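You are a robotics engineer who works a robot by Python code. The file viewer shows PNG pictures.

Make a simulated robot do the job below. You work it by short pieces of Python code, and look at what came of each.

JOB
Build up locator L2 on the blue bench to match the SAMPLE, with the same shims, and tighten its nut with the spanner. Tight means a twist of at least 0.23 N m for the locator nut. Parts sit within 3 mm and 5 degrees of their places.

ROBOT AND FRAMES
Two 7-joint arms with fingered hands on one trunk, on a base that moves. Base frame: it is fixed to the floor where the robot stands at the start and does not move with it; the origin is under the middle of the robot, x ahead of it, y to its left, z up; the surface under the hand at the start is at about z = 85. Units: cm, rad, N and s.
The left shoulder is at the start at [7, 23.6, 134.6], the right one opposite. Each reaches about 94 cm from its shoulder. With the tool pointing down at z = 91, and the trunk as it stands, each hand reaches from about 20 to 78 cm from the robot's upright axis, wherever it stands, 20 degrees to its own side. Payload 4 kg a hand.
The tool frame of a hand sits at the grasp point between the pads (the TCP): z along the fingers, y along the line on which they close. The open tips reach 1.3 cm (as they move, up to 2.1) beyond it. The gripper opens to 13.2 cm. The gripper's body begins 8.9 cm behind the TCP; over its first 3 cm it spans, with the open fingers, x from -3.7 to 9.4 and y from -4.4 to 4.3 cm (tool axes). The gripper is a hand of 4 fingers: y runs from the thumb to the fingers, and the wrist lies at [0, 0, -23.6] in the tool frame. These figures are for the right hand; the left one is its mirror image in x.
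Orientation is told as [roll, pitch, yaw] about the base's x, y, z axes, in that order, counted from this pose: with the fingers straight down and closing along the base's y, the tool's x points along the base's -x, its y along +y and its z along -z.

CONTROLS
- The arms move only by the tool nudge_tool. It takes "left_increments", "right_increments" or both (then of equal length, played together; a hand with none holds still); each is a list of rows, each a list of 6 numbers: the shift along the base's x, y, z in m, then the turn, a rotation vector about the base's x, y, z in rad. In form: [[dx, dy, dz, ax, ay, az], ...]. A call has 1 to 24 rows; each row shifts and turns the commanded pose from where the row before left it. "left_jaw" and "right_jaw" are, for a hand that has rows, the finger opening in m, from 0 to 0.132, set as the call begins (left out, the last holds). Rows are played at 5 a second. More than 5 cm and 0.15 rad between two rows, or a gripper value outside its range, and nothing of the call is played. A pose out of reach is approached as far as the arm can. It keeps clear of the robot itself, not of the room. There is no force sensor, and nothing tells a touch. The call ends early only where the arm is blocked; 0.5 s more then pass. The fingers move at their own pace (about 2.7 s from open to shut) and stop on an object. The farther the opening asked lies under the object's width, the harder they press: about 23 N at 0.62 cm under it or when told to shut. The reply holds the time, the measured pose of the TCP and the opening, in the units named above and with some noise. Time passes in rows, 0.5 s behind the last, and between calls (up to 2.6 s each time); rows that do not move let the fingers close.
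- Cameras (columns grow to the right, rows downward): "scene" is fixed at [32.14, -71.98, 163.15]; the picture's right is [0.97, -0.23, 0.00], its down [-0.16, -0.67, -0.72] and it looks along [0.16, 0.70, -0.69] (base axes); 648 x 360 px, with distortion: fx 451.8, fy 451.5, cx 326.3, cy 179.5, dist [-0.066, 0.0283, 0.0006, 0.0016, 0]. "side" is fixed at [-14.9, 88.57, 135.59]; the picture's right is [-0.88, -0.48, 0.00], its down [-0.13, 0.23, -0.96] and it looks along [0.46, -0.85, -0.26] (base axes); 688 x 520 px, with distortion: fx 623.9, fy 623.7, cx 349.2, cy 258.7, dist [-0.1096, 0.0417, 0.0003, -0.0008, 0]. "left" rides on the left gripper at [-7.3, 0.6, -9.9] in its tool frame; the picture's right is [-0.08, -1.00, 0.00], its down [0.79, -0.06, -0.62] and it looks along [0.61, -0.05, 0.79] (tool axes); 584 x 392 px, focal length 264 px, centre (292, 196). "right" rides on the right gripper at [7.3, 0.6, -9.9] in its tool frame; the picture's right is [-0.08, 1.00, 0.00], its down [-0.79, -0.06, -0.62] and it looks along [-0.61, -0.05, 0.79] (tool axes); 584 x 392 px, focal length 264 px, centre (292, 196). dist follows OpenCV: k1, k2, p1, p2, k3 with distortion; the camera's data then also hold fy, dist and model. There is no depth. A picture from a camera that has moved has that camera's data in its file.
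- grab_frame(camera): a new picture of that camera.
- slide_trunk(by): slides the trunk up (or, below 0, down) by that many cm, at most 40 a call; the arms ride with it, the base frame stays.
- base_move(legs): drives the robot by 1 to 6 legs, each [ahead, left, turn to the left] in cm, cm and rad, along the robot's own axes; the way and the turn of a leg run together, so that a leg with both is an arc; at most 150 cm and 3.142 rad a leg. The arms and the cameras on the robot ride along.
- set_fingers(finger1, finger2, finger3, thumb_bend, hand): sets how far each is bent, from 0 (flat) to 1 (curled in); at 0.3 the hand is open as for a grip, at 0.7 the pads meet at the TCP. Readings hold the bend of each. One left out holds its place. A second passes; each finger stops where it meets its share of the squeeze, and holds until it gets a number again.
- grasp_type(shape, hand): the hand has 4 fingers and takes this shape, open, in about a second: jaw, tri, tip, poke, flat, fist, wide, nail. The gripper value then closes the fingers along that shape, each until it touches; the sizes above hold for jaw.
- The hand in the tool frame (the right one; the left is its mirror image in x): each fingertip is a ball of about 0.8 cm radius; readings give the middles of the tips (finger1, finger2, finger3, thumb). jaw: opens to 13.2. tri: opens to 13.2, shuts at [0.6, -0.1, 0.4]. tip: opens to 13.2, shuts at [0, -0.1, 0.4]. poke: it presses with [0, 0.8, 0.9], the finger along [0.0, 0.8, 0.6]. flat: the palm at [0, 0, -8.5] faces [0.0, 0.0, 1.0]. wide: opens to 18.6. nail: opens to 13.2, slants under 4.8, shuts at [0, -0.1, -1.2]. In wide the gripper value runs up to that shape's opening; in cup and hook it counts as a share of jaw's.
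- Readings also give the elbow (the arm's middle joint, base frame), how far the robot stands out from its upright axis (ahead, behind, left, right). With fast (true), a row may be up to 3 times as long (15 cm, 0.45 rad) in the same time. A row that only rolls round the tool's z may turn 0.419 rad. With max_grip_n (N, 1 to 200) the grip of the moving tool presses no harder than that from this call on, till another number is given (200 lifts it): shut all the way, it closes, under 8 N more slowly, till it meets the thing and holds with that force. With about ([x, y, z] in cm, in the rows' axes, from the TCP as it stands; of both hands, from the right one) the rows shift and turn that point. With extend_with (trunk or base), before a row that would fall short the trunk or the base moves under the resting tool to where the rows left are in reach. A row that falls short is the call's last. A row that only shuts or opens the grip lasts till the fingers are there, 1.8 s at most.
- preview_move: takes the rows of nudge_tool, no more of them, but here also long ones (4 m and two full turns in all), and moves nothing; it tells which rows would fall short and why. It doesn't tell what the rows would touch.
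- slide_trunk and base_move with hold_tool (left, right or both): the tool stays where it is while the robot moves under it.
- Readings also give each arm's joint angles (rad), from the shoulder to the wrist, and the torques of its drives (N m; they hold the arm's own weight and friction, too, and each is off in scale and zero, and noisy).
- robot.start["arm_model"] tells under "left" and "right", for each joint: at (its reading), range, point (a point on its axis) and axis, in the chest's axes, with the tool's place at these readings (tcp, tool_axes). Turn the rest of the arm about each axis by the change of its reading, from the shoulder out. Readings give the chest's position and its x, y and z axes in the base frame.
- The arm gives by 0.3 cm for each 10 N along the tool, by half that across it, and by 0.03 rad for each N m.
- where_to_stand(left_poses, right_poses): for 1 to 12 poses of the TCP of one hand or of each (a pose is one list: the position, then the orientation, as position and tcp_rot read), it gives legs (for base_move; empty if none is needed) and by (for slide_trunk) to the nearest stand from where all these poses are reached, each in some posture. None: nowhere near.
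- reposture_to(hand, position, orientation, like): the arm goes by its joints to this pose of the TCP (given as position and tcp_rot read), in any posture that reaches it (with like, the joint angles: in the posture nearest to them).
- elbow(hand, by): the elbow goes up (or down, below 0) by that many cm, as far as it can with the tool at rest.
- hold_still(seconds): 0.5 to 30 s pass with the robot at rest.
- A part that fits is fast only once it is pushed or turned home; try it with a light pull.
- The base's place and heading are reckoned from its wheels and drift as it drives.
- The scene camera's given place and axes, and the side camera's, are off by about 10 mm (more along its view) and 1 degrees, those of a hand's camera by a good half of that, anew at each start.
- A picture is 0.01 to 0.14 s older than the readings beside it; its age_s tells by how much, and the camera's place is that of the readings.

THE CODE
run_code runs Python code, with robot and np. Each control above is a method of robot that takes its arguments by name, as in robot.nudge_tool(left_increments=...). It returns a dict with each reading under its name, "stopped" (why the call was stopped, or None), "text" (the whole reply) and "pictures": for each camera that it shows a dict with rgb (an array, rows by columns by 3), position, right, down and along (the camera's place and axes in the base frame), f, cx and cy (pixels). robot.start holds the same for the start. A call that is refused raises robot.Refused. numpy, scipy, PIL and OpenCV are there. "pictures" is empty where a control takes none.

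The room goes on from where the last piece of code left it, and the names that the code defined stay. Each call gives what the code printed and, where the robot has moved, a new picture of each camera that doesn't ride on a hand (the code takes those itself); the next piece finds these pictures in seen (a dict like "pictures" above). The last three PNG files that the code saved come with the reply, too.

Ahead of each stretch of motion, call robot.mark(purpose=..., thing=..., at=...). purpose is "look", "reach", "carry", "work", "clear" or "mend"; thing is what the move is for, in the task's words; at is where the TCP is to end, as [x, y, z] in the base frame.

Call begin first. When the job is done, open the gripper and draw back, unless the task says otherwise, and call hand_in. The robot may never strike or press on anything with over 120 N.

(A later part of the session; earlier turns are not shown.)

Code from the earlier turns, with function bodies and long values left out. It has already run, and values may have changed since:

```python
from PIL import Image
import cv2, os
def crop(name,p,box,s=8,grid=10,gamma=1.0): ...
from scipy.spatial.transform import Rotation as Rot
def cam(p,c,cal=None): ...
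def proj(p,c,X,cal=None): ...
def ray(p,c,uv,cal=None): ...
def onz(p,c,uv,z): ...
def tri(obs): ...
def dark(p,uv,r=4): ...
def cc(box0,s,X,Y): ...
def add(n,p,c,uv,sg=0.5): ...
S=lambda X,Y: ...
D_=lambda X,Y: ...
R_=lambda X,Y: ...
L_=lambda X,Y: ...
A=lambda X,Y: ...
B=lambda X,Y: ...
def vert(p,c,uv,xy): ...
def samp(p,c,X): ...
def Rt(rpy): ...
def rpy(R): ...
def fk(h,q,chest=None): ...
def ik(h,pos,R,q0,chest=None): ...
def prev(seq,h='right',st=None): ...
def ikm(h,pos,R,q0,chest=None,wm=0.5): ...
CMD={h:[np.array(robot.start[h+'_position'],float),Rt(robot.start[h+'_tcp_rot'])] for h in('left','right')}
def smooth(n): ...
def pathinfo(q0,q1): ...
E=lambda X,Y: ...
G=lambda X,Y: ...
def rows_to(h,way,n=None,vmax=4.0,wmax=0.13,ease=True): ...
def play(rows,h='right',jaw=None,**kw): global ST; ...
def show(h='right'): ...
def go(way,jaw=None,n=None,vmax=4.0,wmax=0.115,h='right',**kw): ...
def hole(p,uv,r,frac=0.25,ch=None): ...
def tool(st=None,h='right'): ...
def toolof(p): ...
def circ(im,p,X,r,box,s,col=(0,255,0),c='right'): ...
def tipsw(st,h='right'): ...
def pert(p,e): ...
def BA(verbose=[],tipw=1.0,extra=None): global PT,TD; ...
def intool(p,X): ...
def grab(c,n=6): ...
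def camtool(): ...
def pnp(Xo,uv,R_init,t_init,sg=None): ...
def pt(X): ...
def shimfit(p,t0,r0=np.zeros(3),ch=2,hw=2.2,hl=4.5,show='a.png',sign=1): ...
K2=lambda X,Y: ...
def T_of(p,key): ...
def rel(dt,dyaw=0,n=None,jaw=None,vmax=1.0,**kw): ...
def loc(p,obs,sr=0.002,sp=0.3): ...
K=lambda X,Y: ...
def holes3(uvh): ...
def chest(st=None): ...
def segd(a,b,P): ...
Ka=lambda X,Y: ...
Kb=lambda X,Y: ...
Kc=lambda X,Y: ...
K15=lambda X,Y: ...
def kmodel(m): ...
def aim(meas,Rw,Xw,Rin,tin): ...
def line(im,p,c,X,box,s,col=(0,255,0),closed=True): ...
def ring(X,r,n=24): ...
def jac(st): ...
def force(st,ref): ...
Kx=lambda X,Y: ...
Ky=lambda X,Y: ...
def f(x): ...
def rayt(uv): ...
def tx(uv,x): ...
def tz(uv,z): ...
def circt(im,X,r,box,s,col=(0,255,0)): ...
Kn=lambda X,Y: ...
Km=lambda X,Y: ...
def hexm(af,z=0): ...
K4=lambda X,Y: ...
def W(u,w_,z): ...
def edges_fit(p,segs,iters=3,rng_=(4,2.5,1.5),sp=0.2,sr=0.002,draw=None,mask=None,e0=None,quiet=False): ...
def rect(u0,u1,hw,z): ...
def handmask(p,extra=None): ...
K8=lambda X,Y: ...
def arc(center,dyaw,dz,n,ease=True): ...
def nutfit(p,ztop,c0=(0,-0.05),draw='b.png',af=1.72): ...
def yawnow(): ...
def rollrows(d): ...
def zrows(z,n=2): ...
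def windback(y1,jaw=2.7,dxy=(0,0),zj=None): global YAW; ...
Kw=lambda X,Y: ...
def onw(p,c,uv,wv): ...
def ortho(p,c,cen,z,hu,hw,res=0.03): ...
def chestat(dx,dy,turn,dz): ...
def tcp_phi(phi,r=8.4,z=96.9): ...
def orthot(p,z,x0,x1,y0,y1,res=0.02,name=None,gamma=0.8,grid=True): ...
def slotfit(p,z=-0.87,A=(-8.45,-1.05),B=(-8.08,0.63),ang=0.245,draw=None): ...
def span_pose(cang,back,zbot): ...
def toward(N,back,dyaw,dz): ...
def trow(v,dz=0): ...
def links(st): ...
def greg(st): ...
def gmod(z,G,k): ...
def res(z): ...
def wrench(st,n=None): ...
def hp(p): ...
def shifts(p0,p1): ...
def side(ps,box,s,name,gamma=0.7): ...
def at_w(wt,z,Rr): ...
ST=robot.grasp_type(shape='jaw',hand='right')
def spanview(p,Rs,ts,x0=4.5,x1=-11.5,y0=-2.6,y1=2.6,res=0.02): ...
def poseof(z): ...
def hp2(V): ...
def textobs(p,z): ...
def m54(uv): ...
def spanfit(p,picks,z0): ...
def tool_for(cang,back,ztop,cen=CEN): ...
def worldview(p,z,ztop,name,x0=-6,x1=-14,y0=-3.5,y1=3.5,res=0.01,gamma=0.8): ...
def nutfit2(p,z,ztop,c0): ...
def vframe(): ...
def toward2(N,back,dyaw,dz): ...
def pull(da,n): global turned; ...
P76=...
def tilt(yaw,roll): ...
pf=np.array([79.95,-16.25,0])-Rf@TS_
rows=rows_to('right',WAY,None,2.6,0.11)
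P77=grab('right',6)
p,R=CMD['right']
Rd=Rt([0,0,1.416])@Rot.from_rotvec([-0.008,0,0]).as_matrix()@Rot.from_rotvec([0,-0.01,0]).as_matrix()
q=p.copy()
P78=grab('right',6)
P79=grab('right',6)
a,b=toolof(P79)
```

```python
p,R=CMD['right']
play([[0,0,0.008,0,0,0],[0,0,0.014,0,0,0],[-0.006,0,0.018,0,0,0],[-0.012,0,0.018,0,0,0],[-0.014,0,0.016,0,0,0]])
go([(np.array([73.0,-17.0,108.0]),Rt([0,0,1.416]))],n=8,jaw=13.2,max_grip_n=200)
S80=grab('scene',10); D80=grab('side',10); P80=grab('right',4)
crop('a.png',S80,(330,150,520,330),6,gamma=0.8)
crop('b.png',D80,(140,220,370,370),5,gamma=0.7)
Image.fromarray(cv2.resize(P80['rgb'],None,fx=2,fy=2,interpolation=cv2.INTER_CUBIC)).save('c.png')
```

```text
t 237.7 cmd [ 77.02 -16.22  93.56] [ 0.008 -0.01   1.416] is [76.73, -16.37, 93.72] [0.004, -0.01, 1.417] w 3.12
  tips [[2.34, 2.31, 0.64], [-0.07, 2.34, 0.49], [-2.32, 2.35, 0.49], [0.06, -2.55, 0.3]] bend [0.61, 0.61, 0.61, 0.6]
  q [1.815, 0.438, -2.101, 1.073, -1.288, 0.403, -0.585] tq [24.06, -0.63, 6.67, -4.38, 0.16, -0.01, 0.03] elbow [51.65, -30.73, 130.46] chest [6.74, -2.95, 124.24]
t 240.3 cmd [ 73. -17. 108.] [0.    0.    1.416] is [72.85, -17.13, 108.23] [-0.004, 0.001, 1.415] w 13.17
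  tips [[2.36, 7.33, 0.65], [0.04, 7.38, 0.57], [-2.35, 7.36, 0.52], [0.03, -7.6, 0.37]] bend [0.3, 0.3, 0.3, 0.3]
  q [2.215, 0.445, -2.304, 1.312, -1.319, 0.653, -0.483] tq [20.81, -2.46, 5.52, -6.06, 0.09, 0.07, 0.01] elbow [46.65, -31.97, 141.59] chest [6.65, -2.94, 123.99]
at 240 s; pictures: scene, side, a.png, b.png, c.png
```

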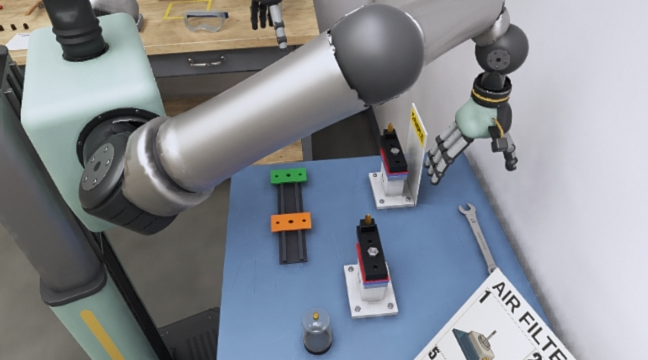

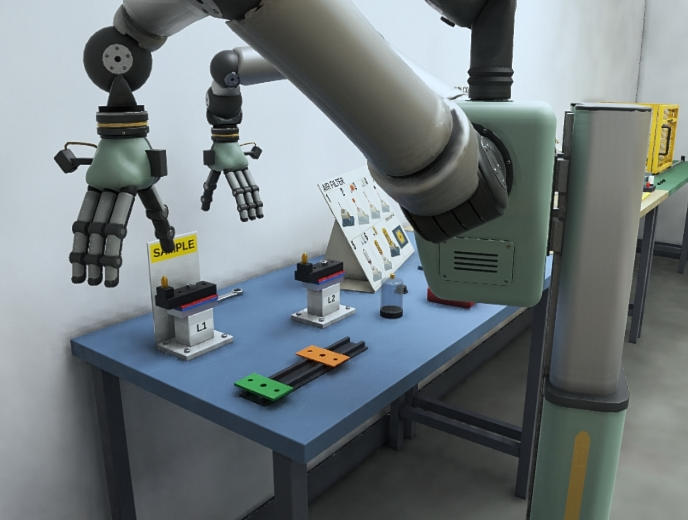

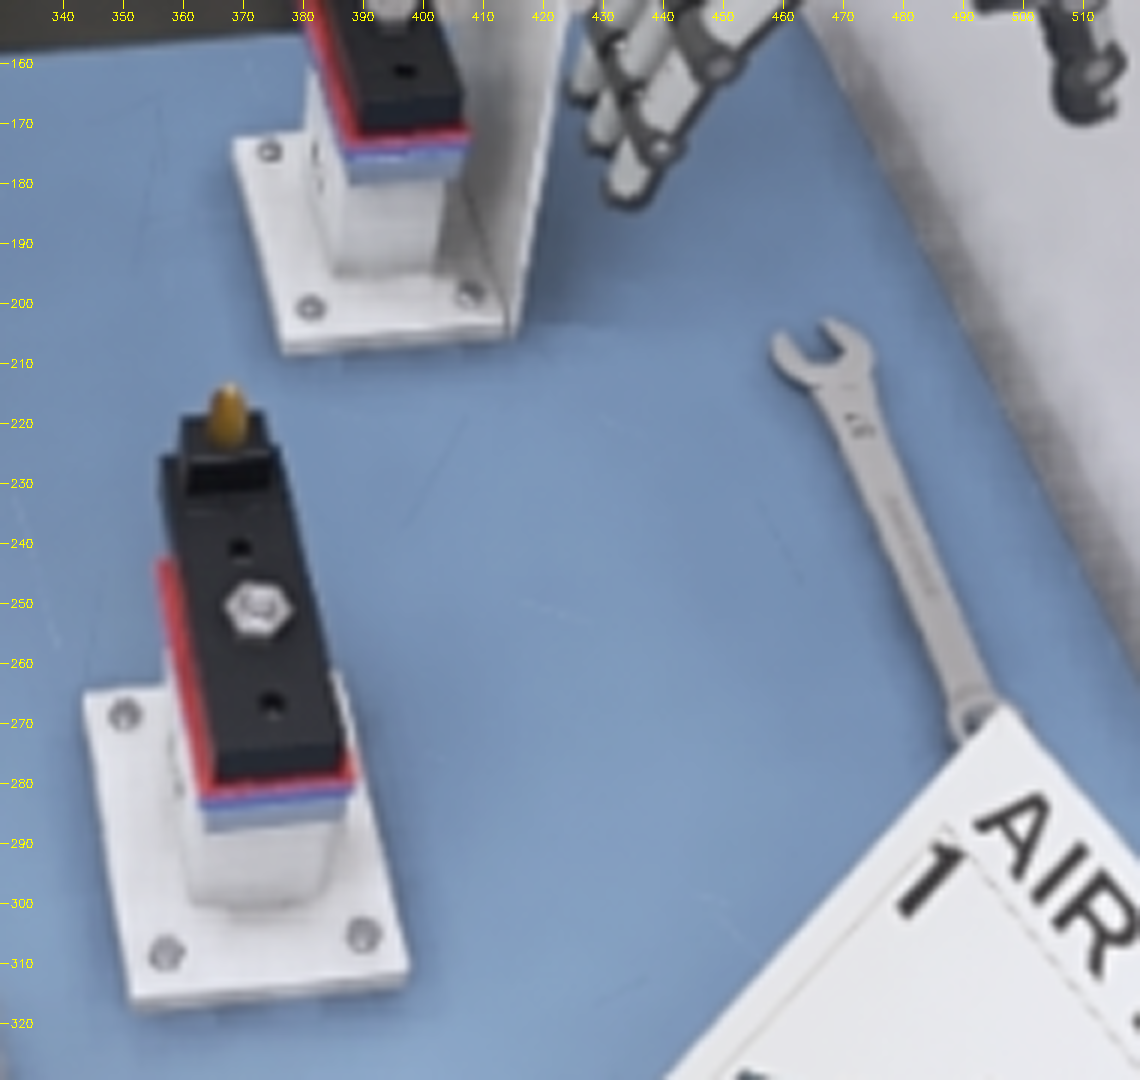

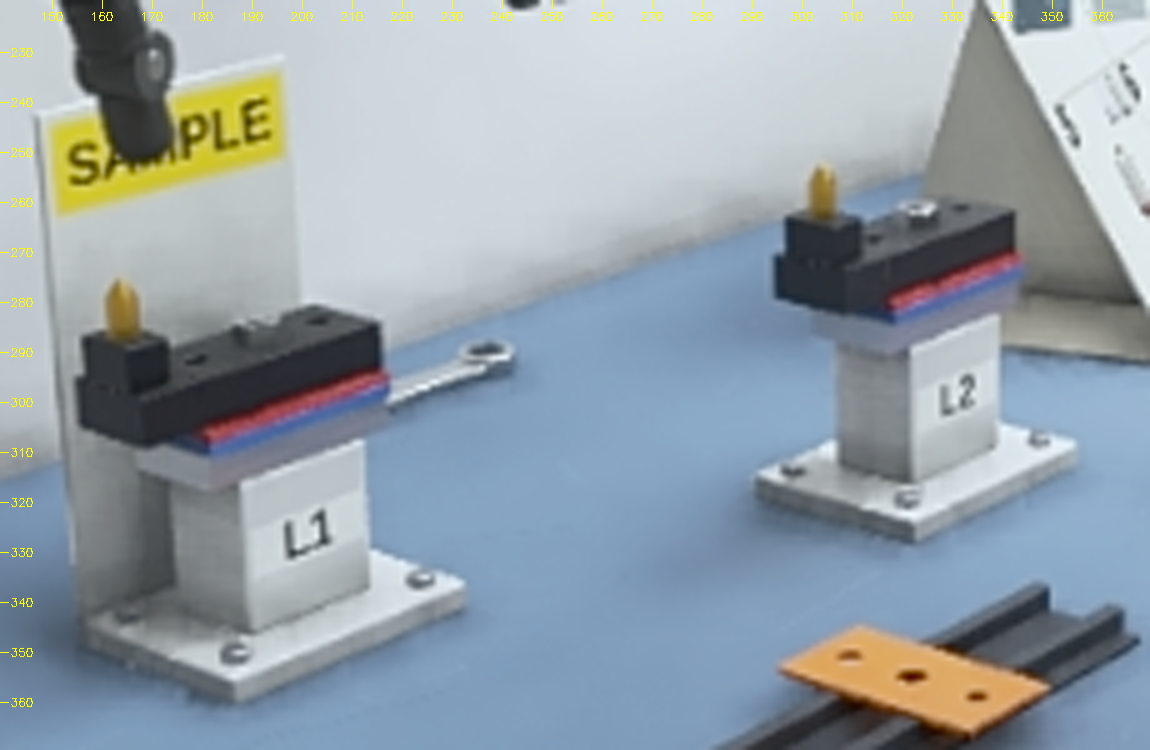

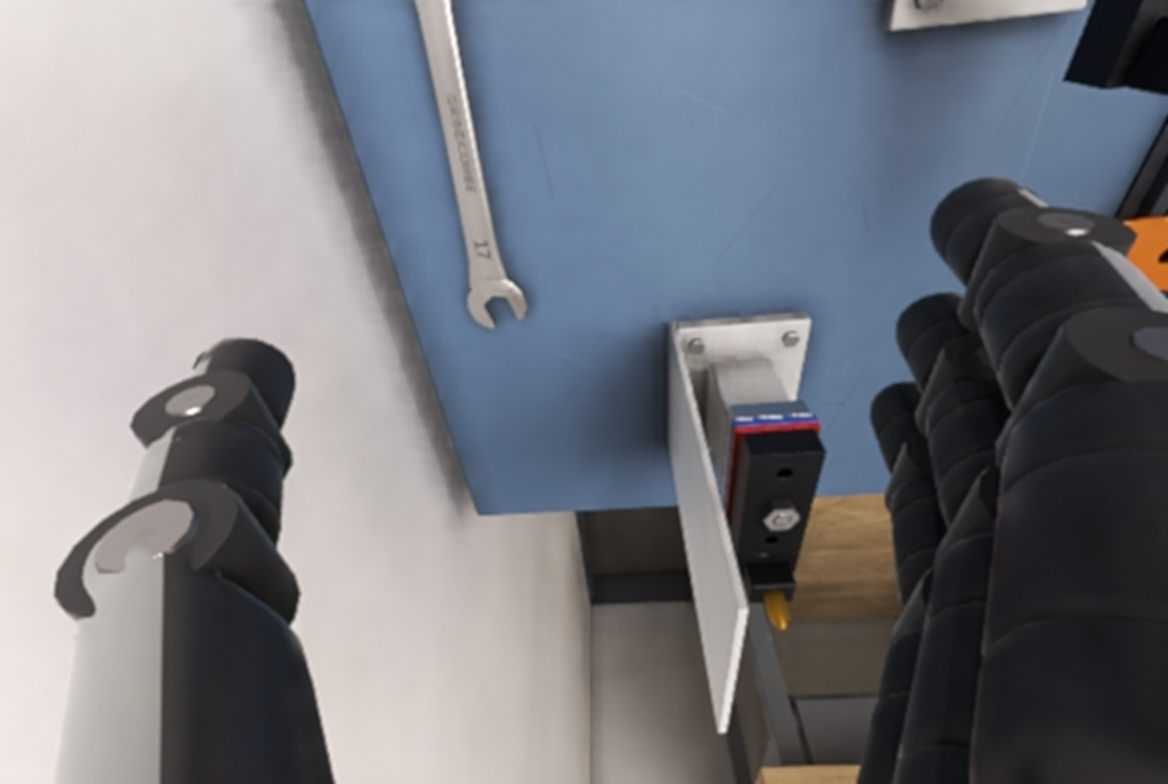

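```python
P81=grab('right',12)
crop('a.png',P81,(355,190,420,235),16,gamma=0.8)
# L2 against the sample, from the fixed cameras
for nm,u0,w0 in (('L2',0,0),('sample',27.95,10.0)):
    for k,(u,w_,z) in dict(holeA=(3,0,97.0),holeB=(-3,0,97.0),stud=(0,0,97.9),pin=(6.2,0,101.1)).items():
        X=W(u0+u,w0+w_,z); print(nm,k,proj(S80,'scene',X).round(1),proj(D80,'side',X).round(1))
def over(p,c,box,s,name):
    im=crop('/tmp/x.bmp',p,box,s,gamma=0.7)
    for u0,w0 in ((0,0),(27.95,10.0)):
        for (u,w_,z) in [(3,0,97),(-3,0,97),(0,0,97.9),(6.2,0,101.1)]+[(su*4.5,sw*2.2,zz) for su in(-1,1) for sw in(-1,1) for zz in (94,95)]:
            v=proj(p,c,W(u0+u,w0+w_,z)); cv2.circle(im,tuple(np.round((v-box[:2]+0.5)*s).astype(int)),2,(0,255,0),-1)
    Image.fromarray(im).save(name)
over(D80,'side',(145,245,355,325),6,'b.png')
s0=robot.start['pictures']['scene']['rgb']
Image.fromarray(cv2.resize(np.vstack([s0[90:,200:560],S80['rgb'][90:,200:560]]),None,fx=2.2,fy=2.2,interpolation=cv2.INTER_CUBIC)).save('c.png')
```

```text
L2 holeA [369.5 240.8] [314.1 267.4]
L2 holeB [375.2 266.6] [331.4 261.3]
L2 stud [372.5 250.3] [322.8 260.3]
L2 pin [367.7 213.6] [304.1 251.9]
sample holeA [391.5 145.4] [179.2 291.6]
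sample holeB [396.9 161.8] [203.5 283.9]
sample stud [394.4 150.4] [191.2 283.2]
sample pin [390.  123.3] [163.8 274.9]
at 240 s; pictures: a.png, b.png, c.png
```

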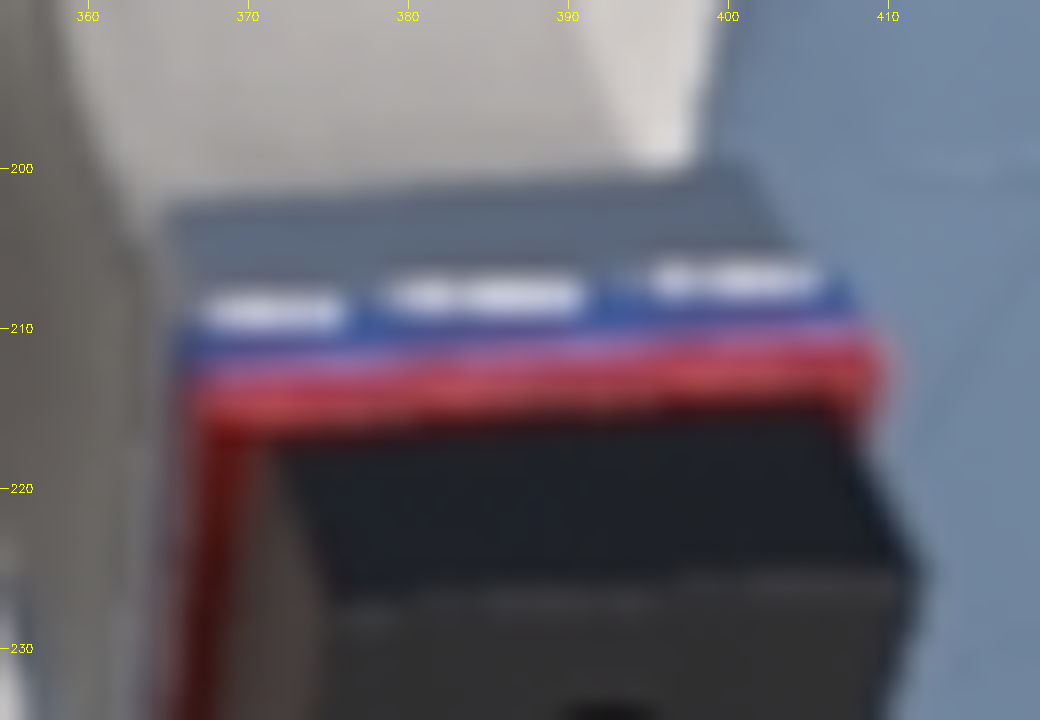

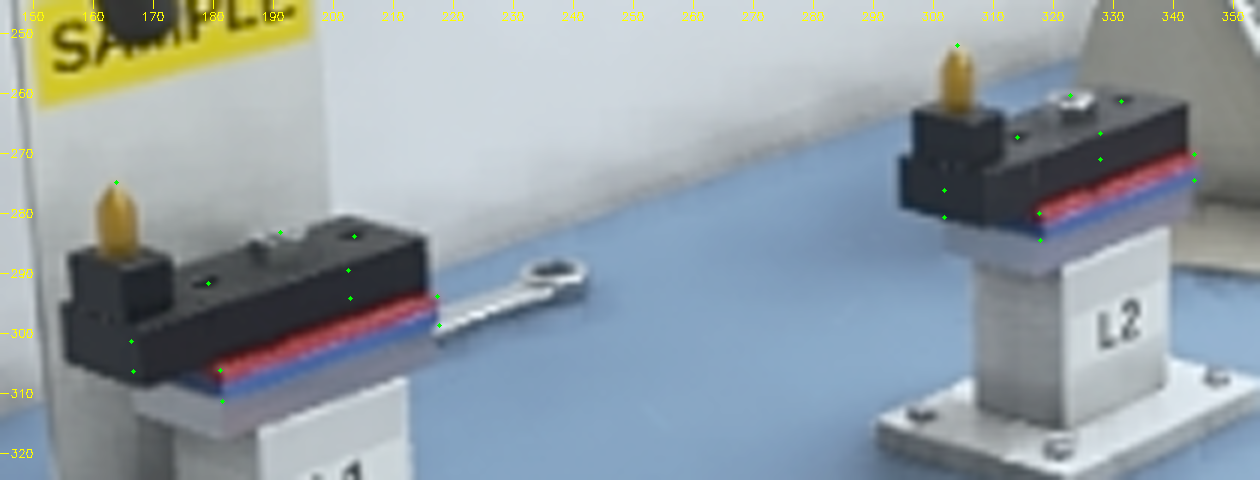

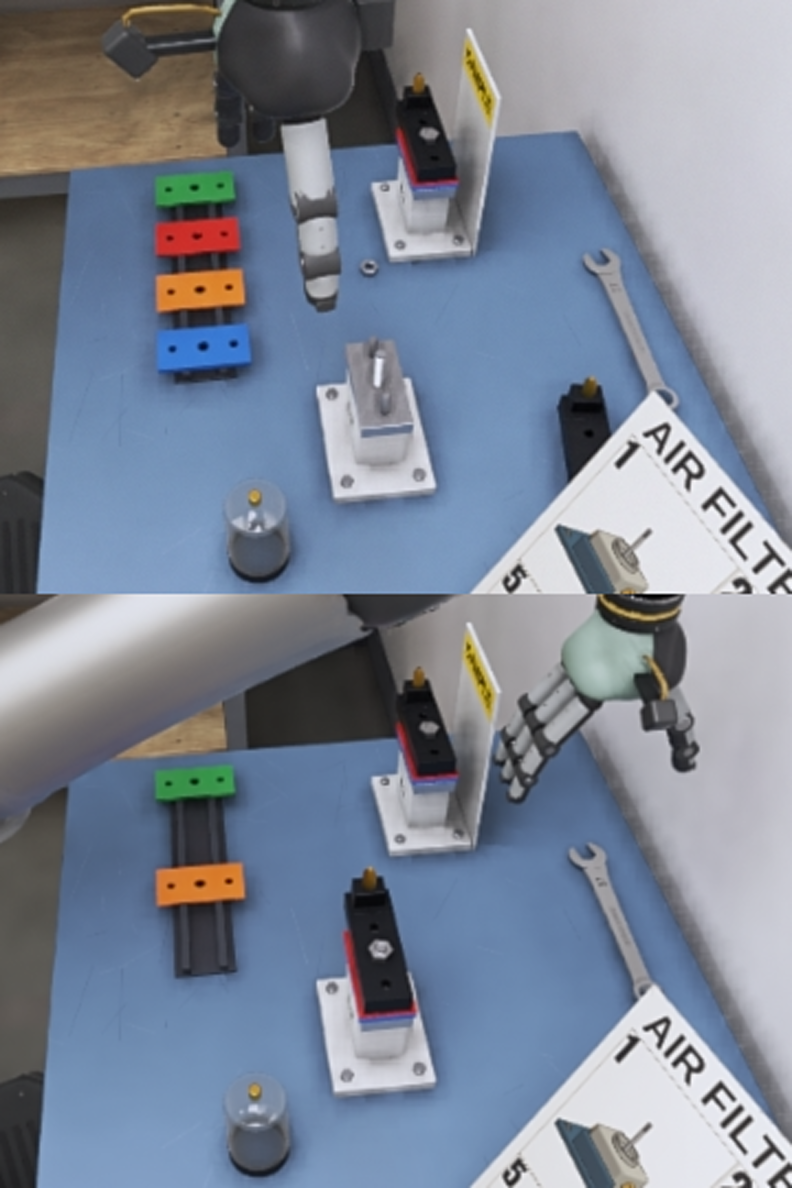

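Request:
hand_in()

```text
Handed in.
```

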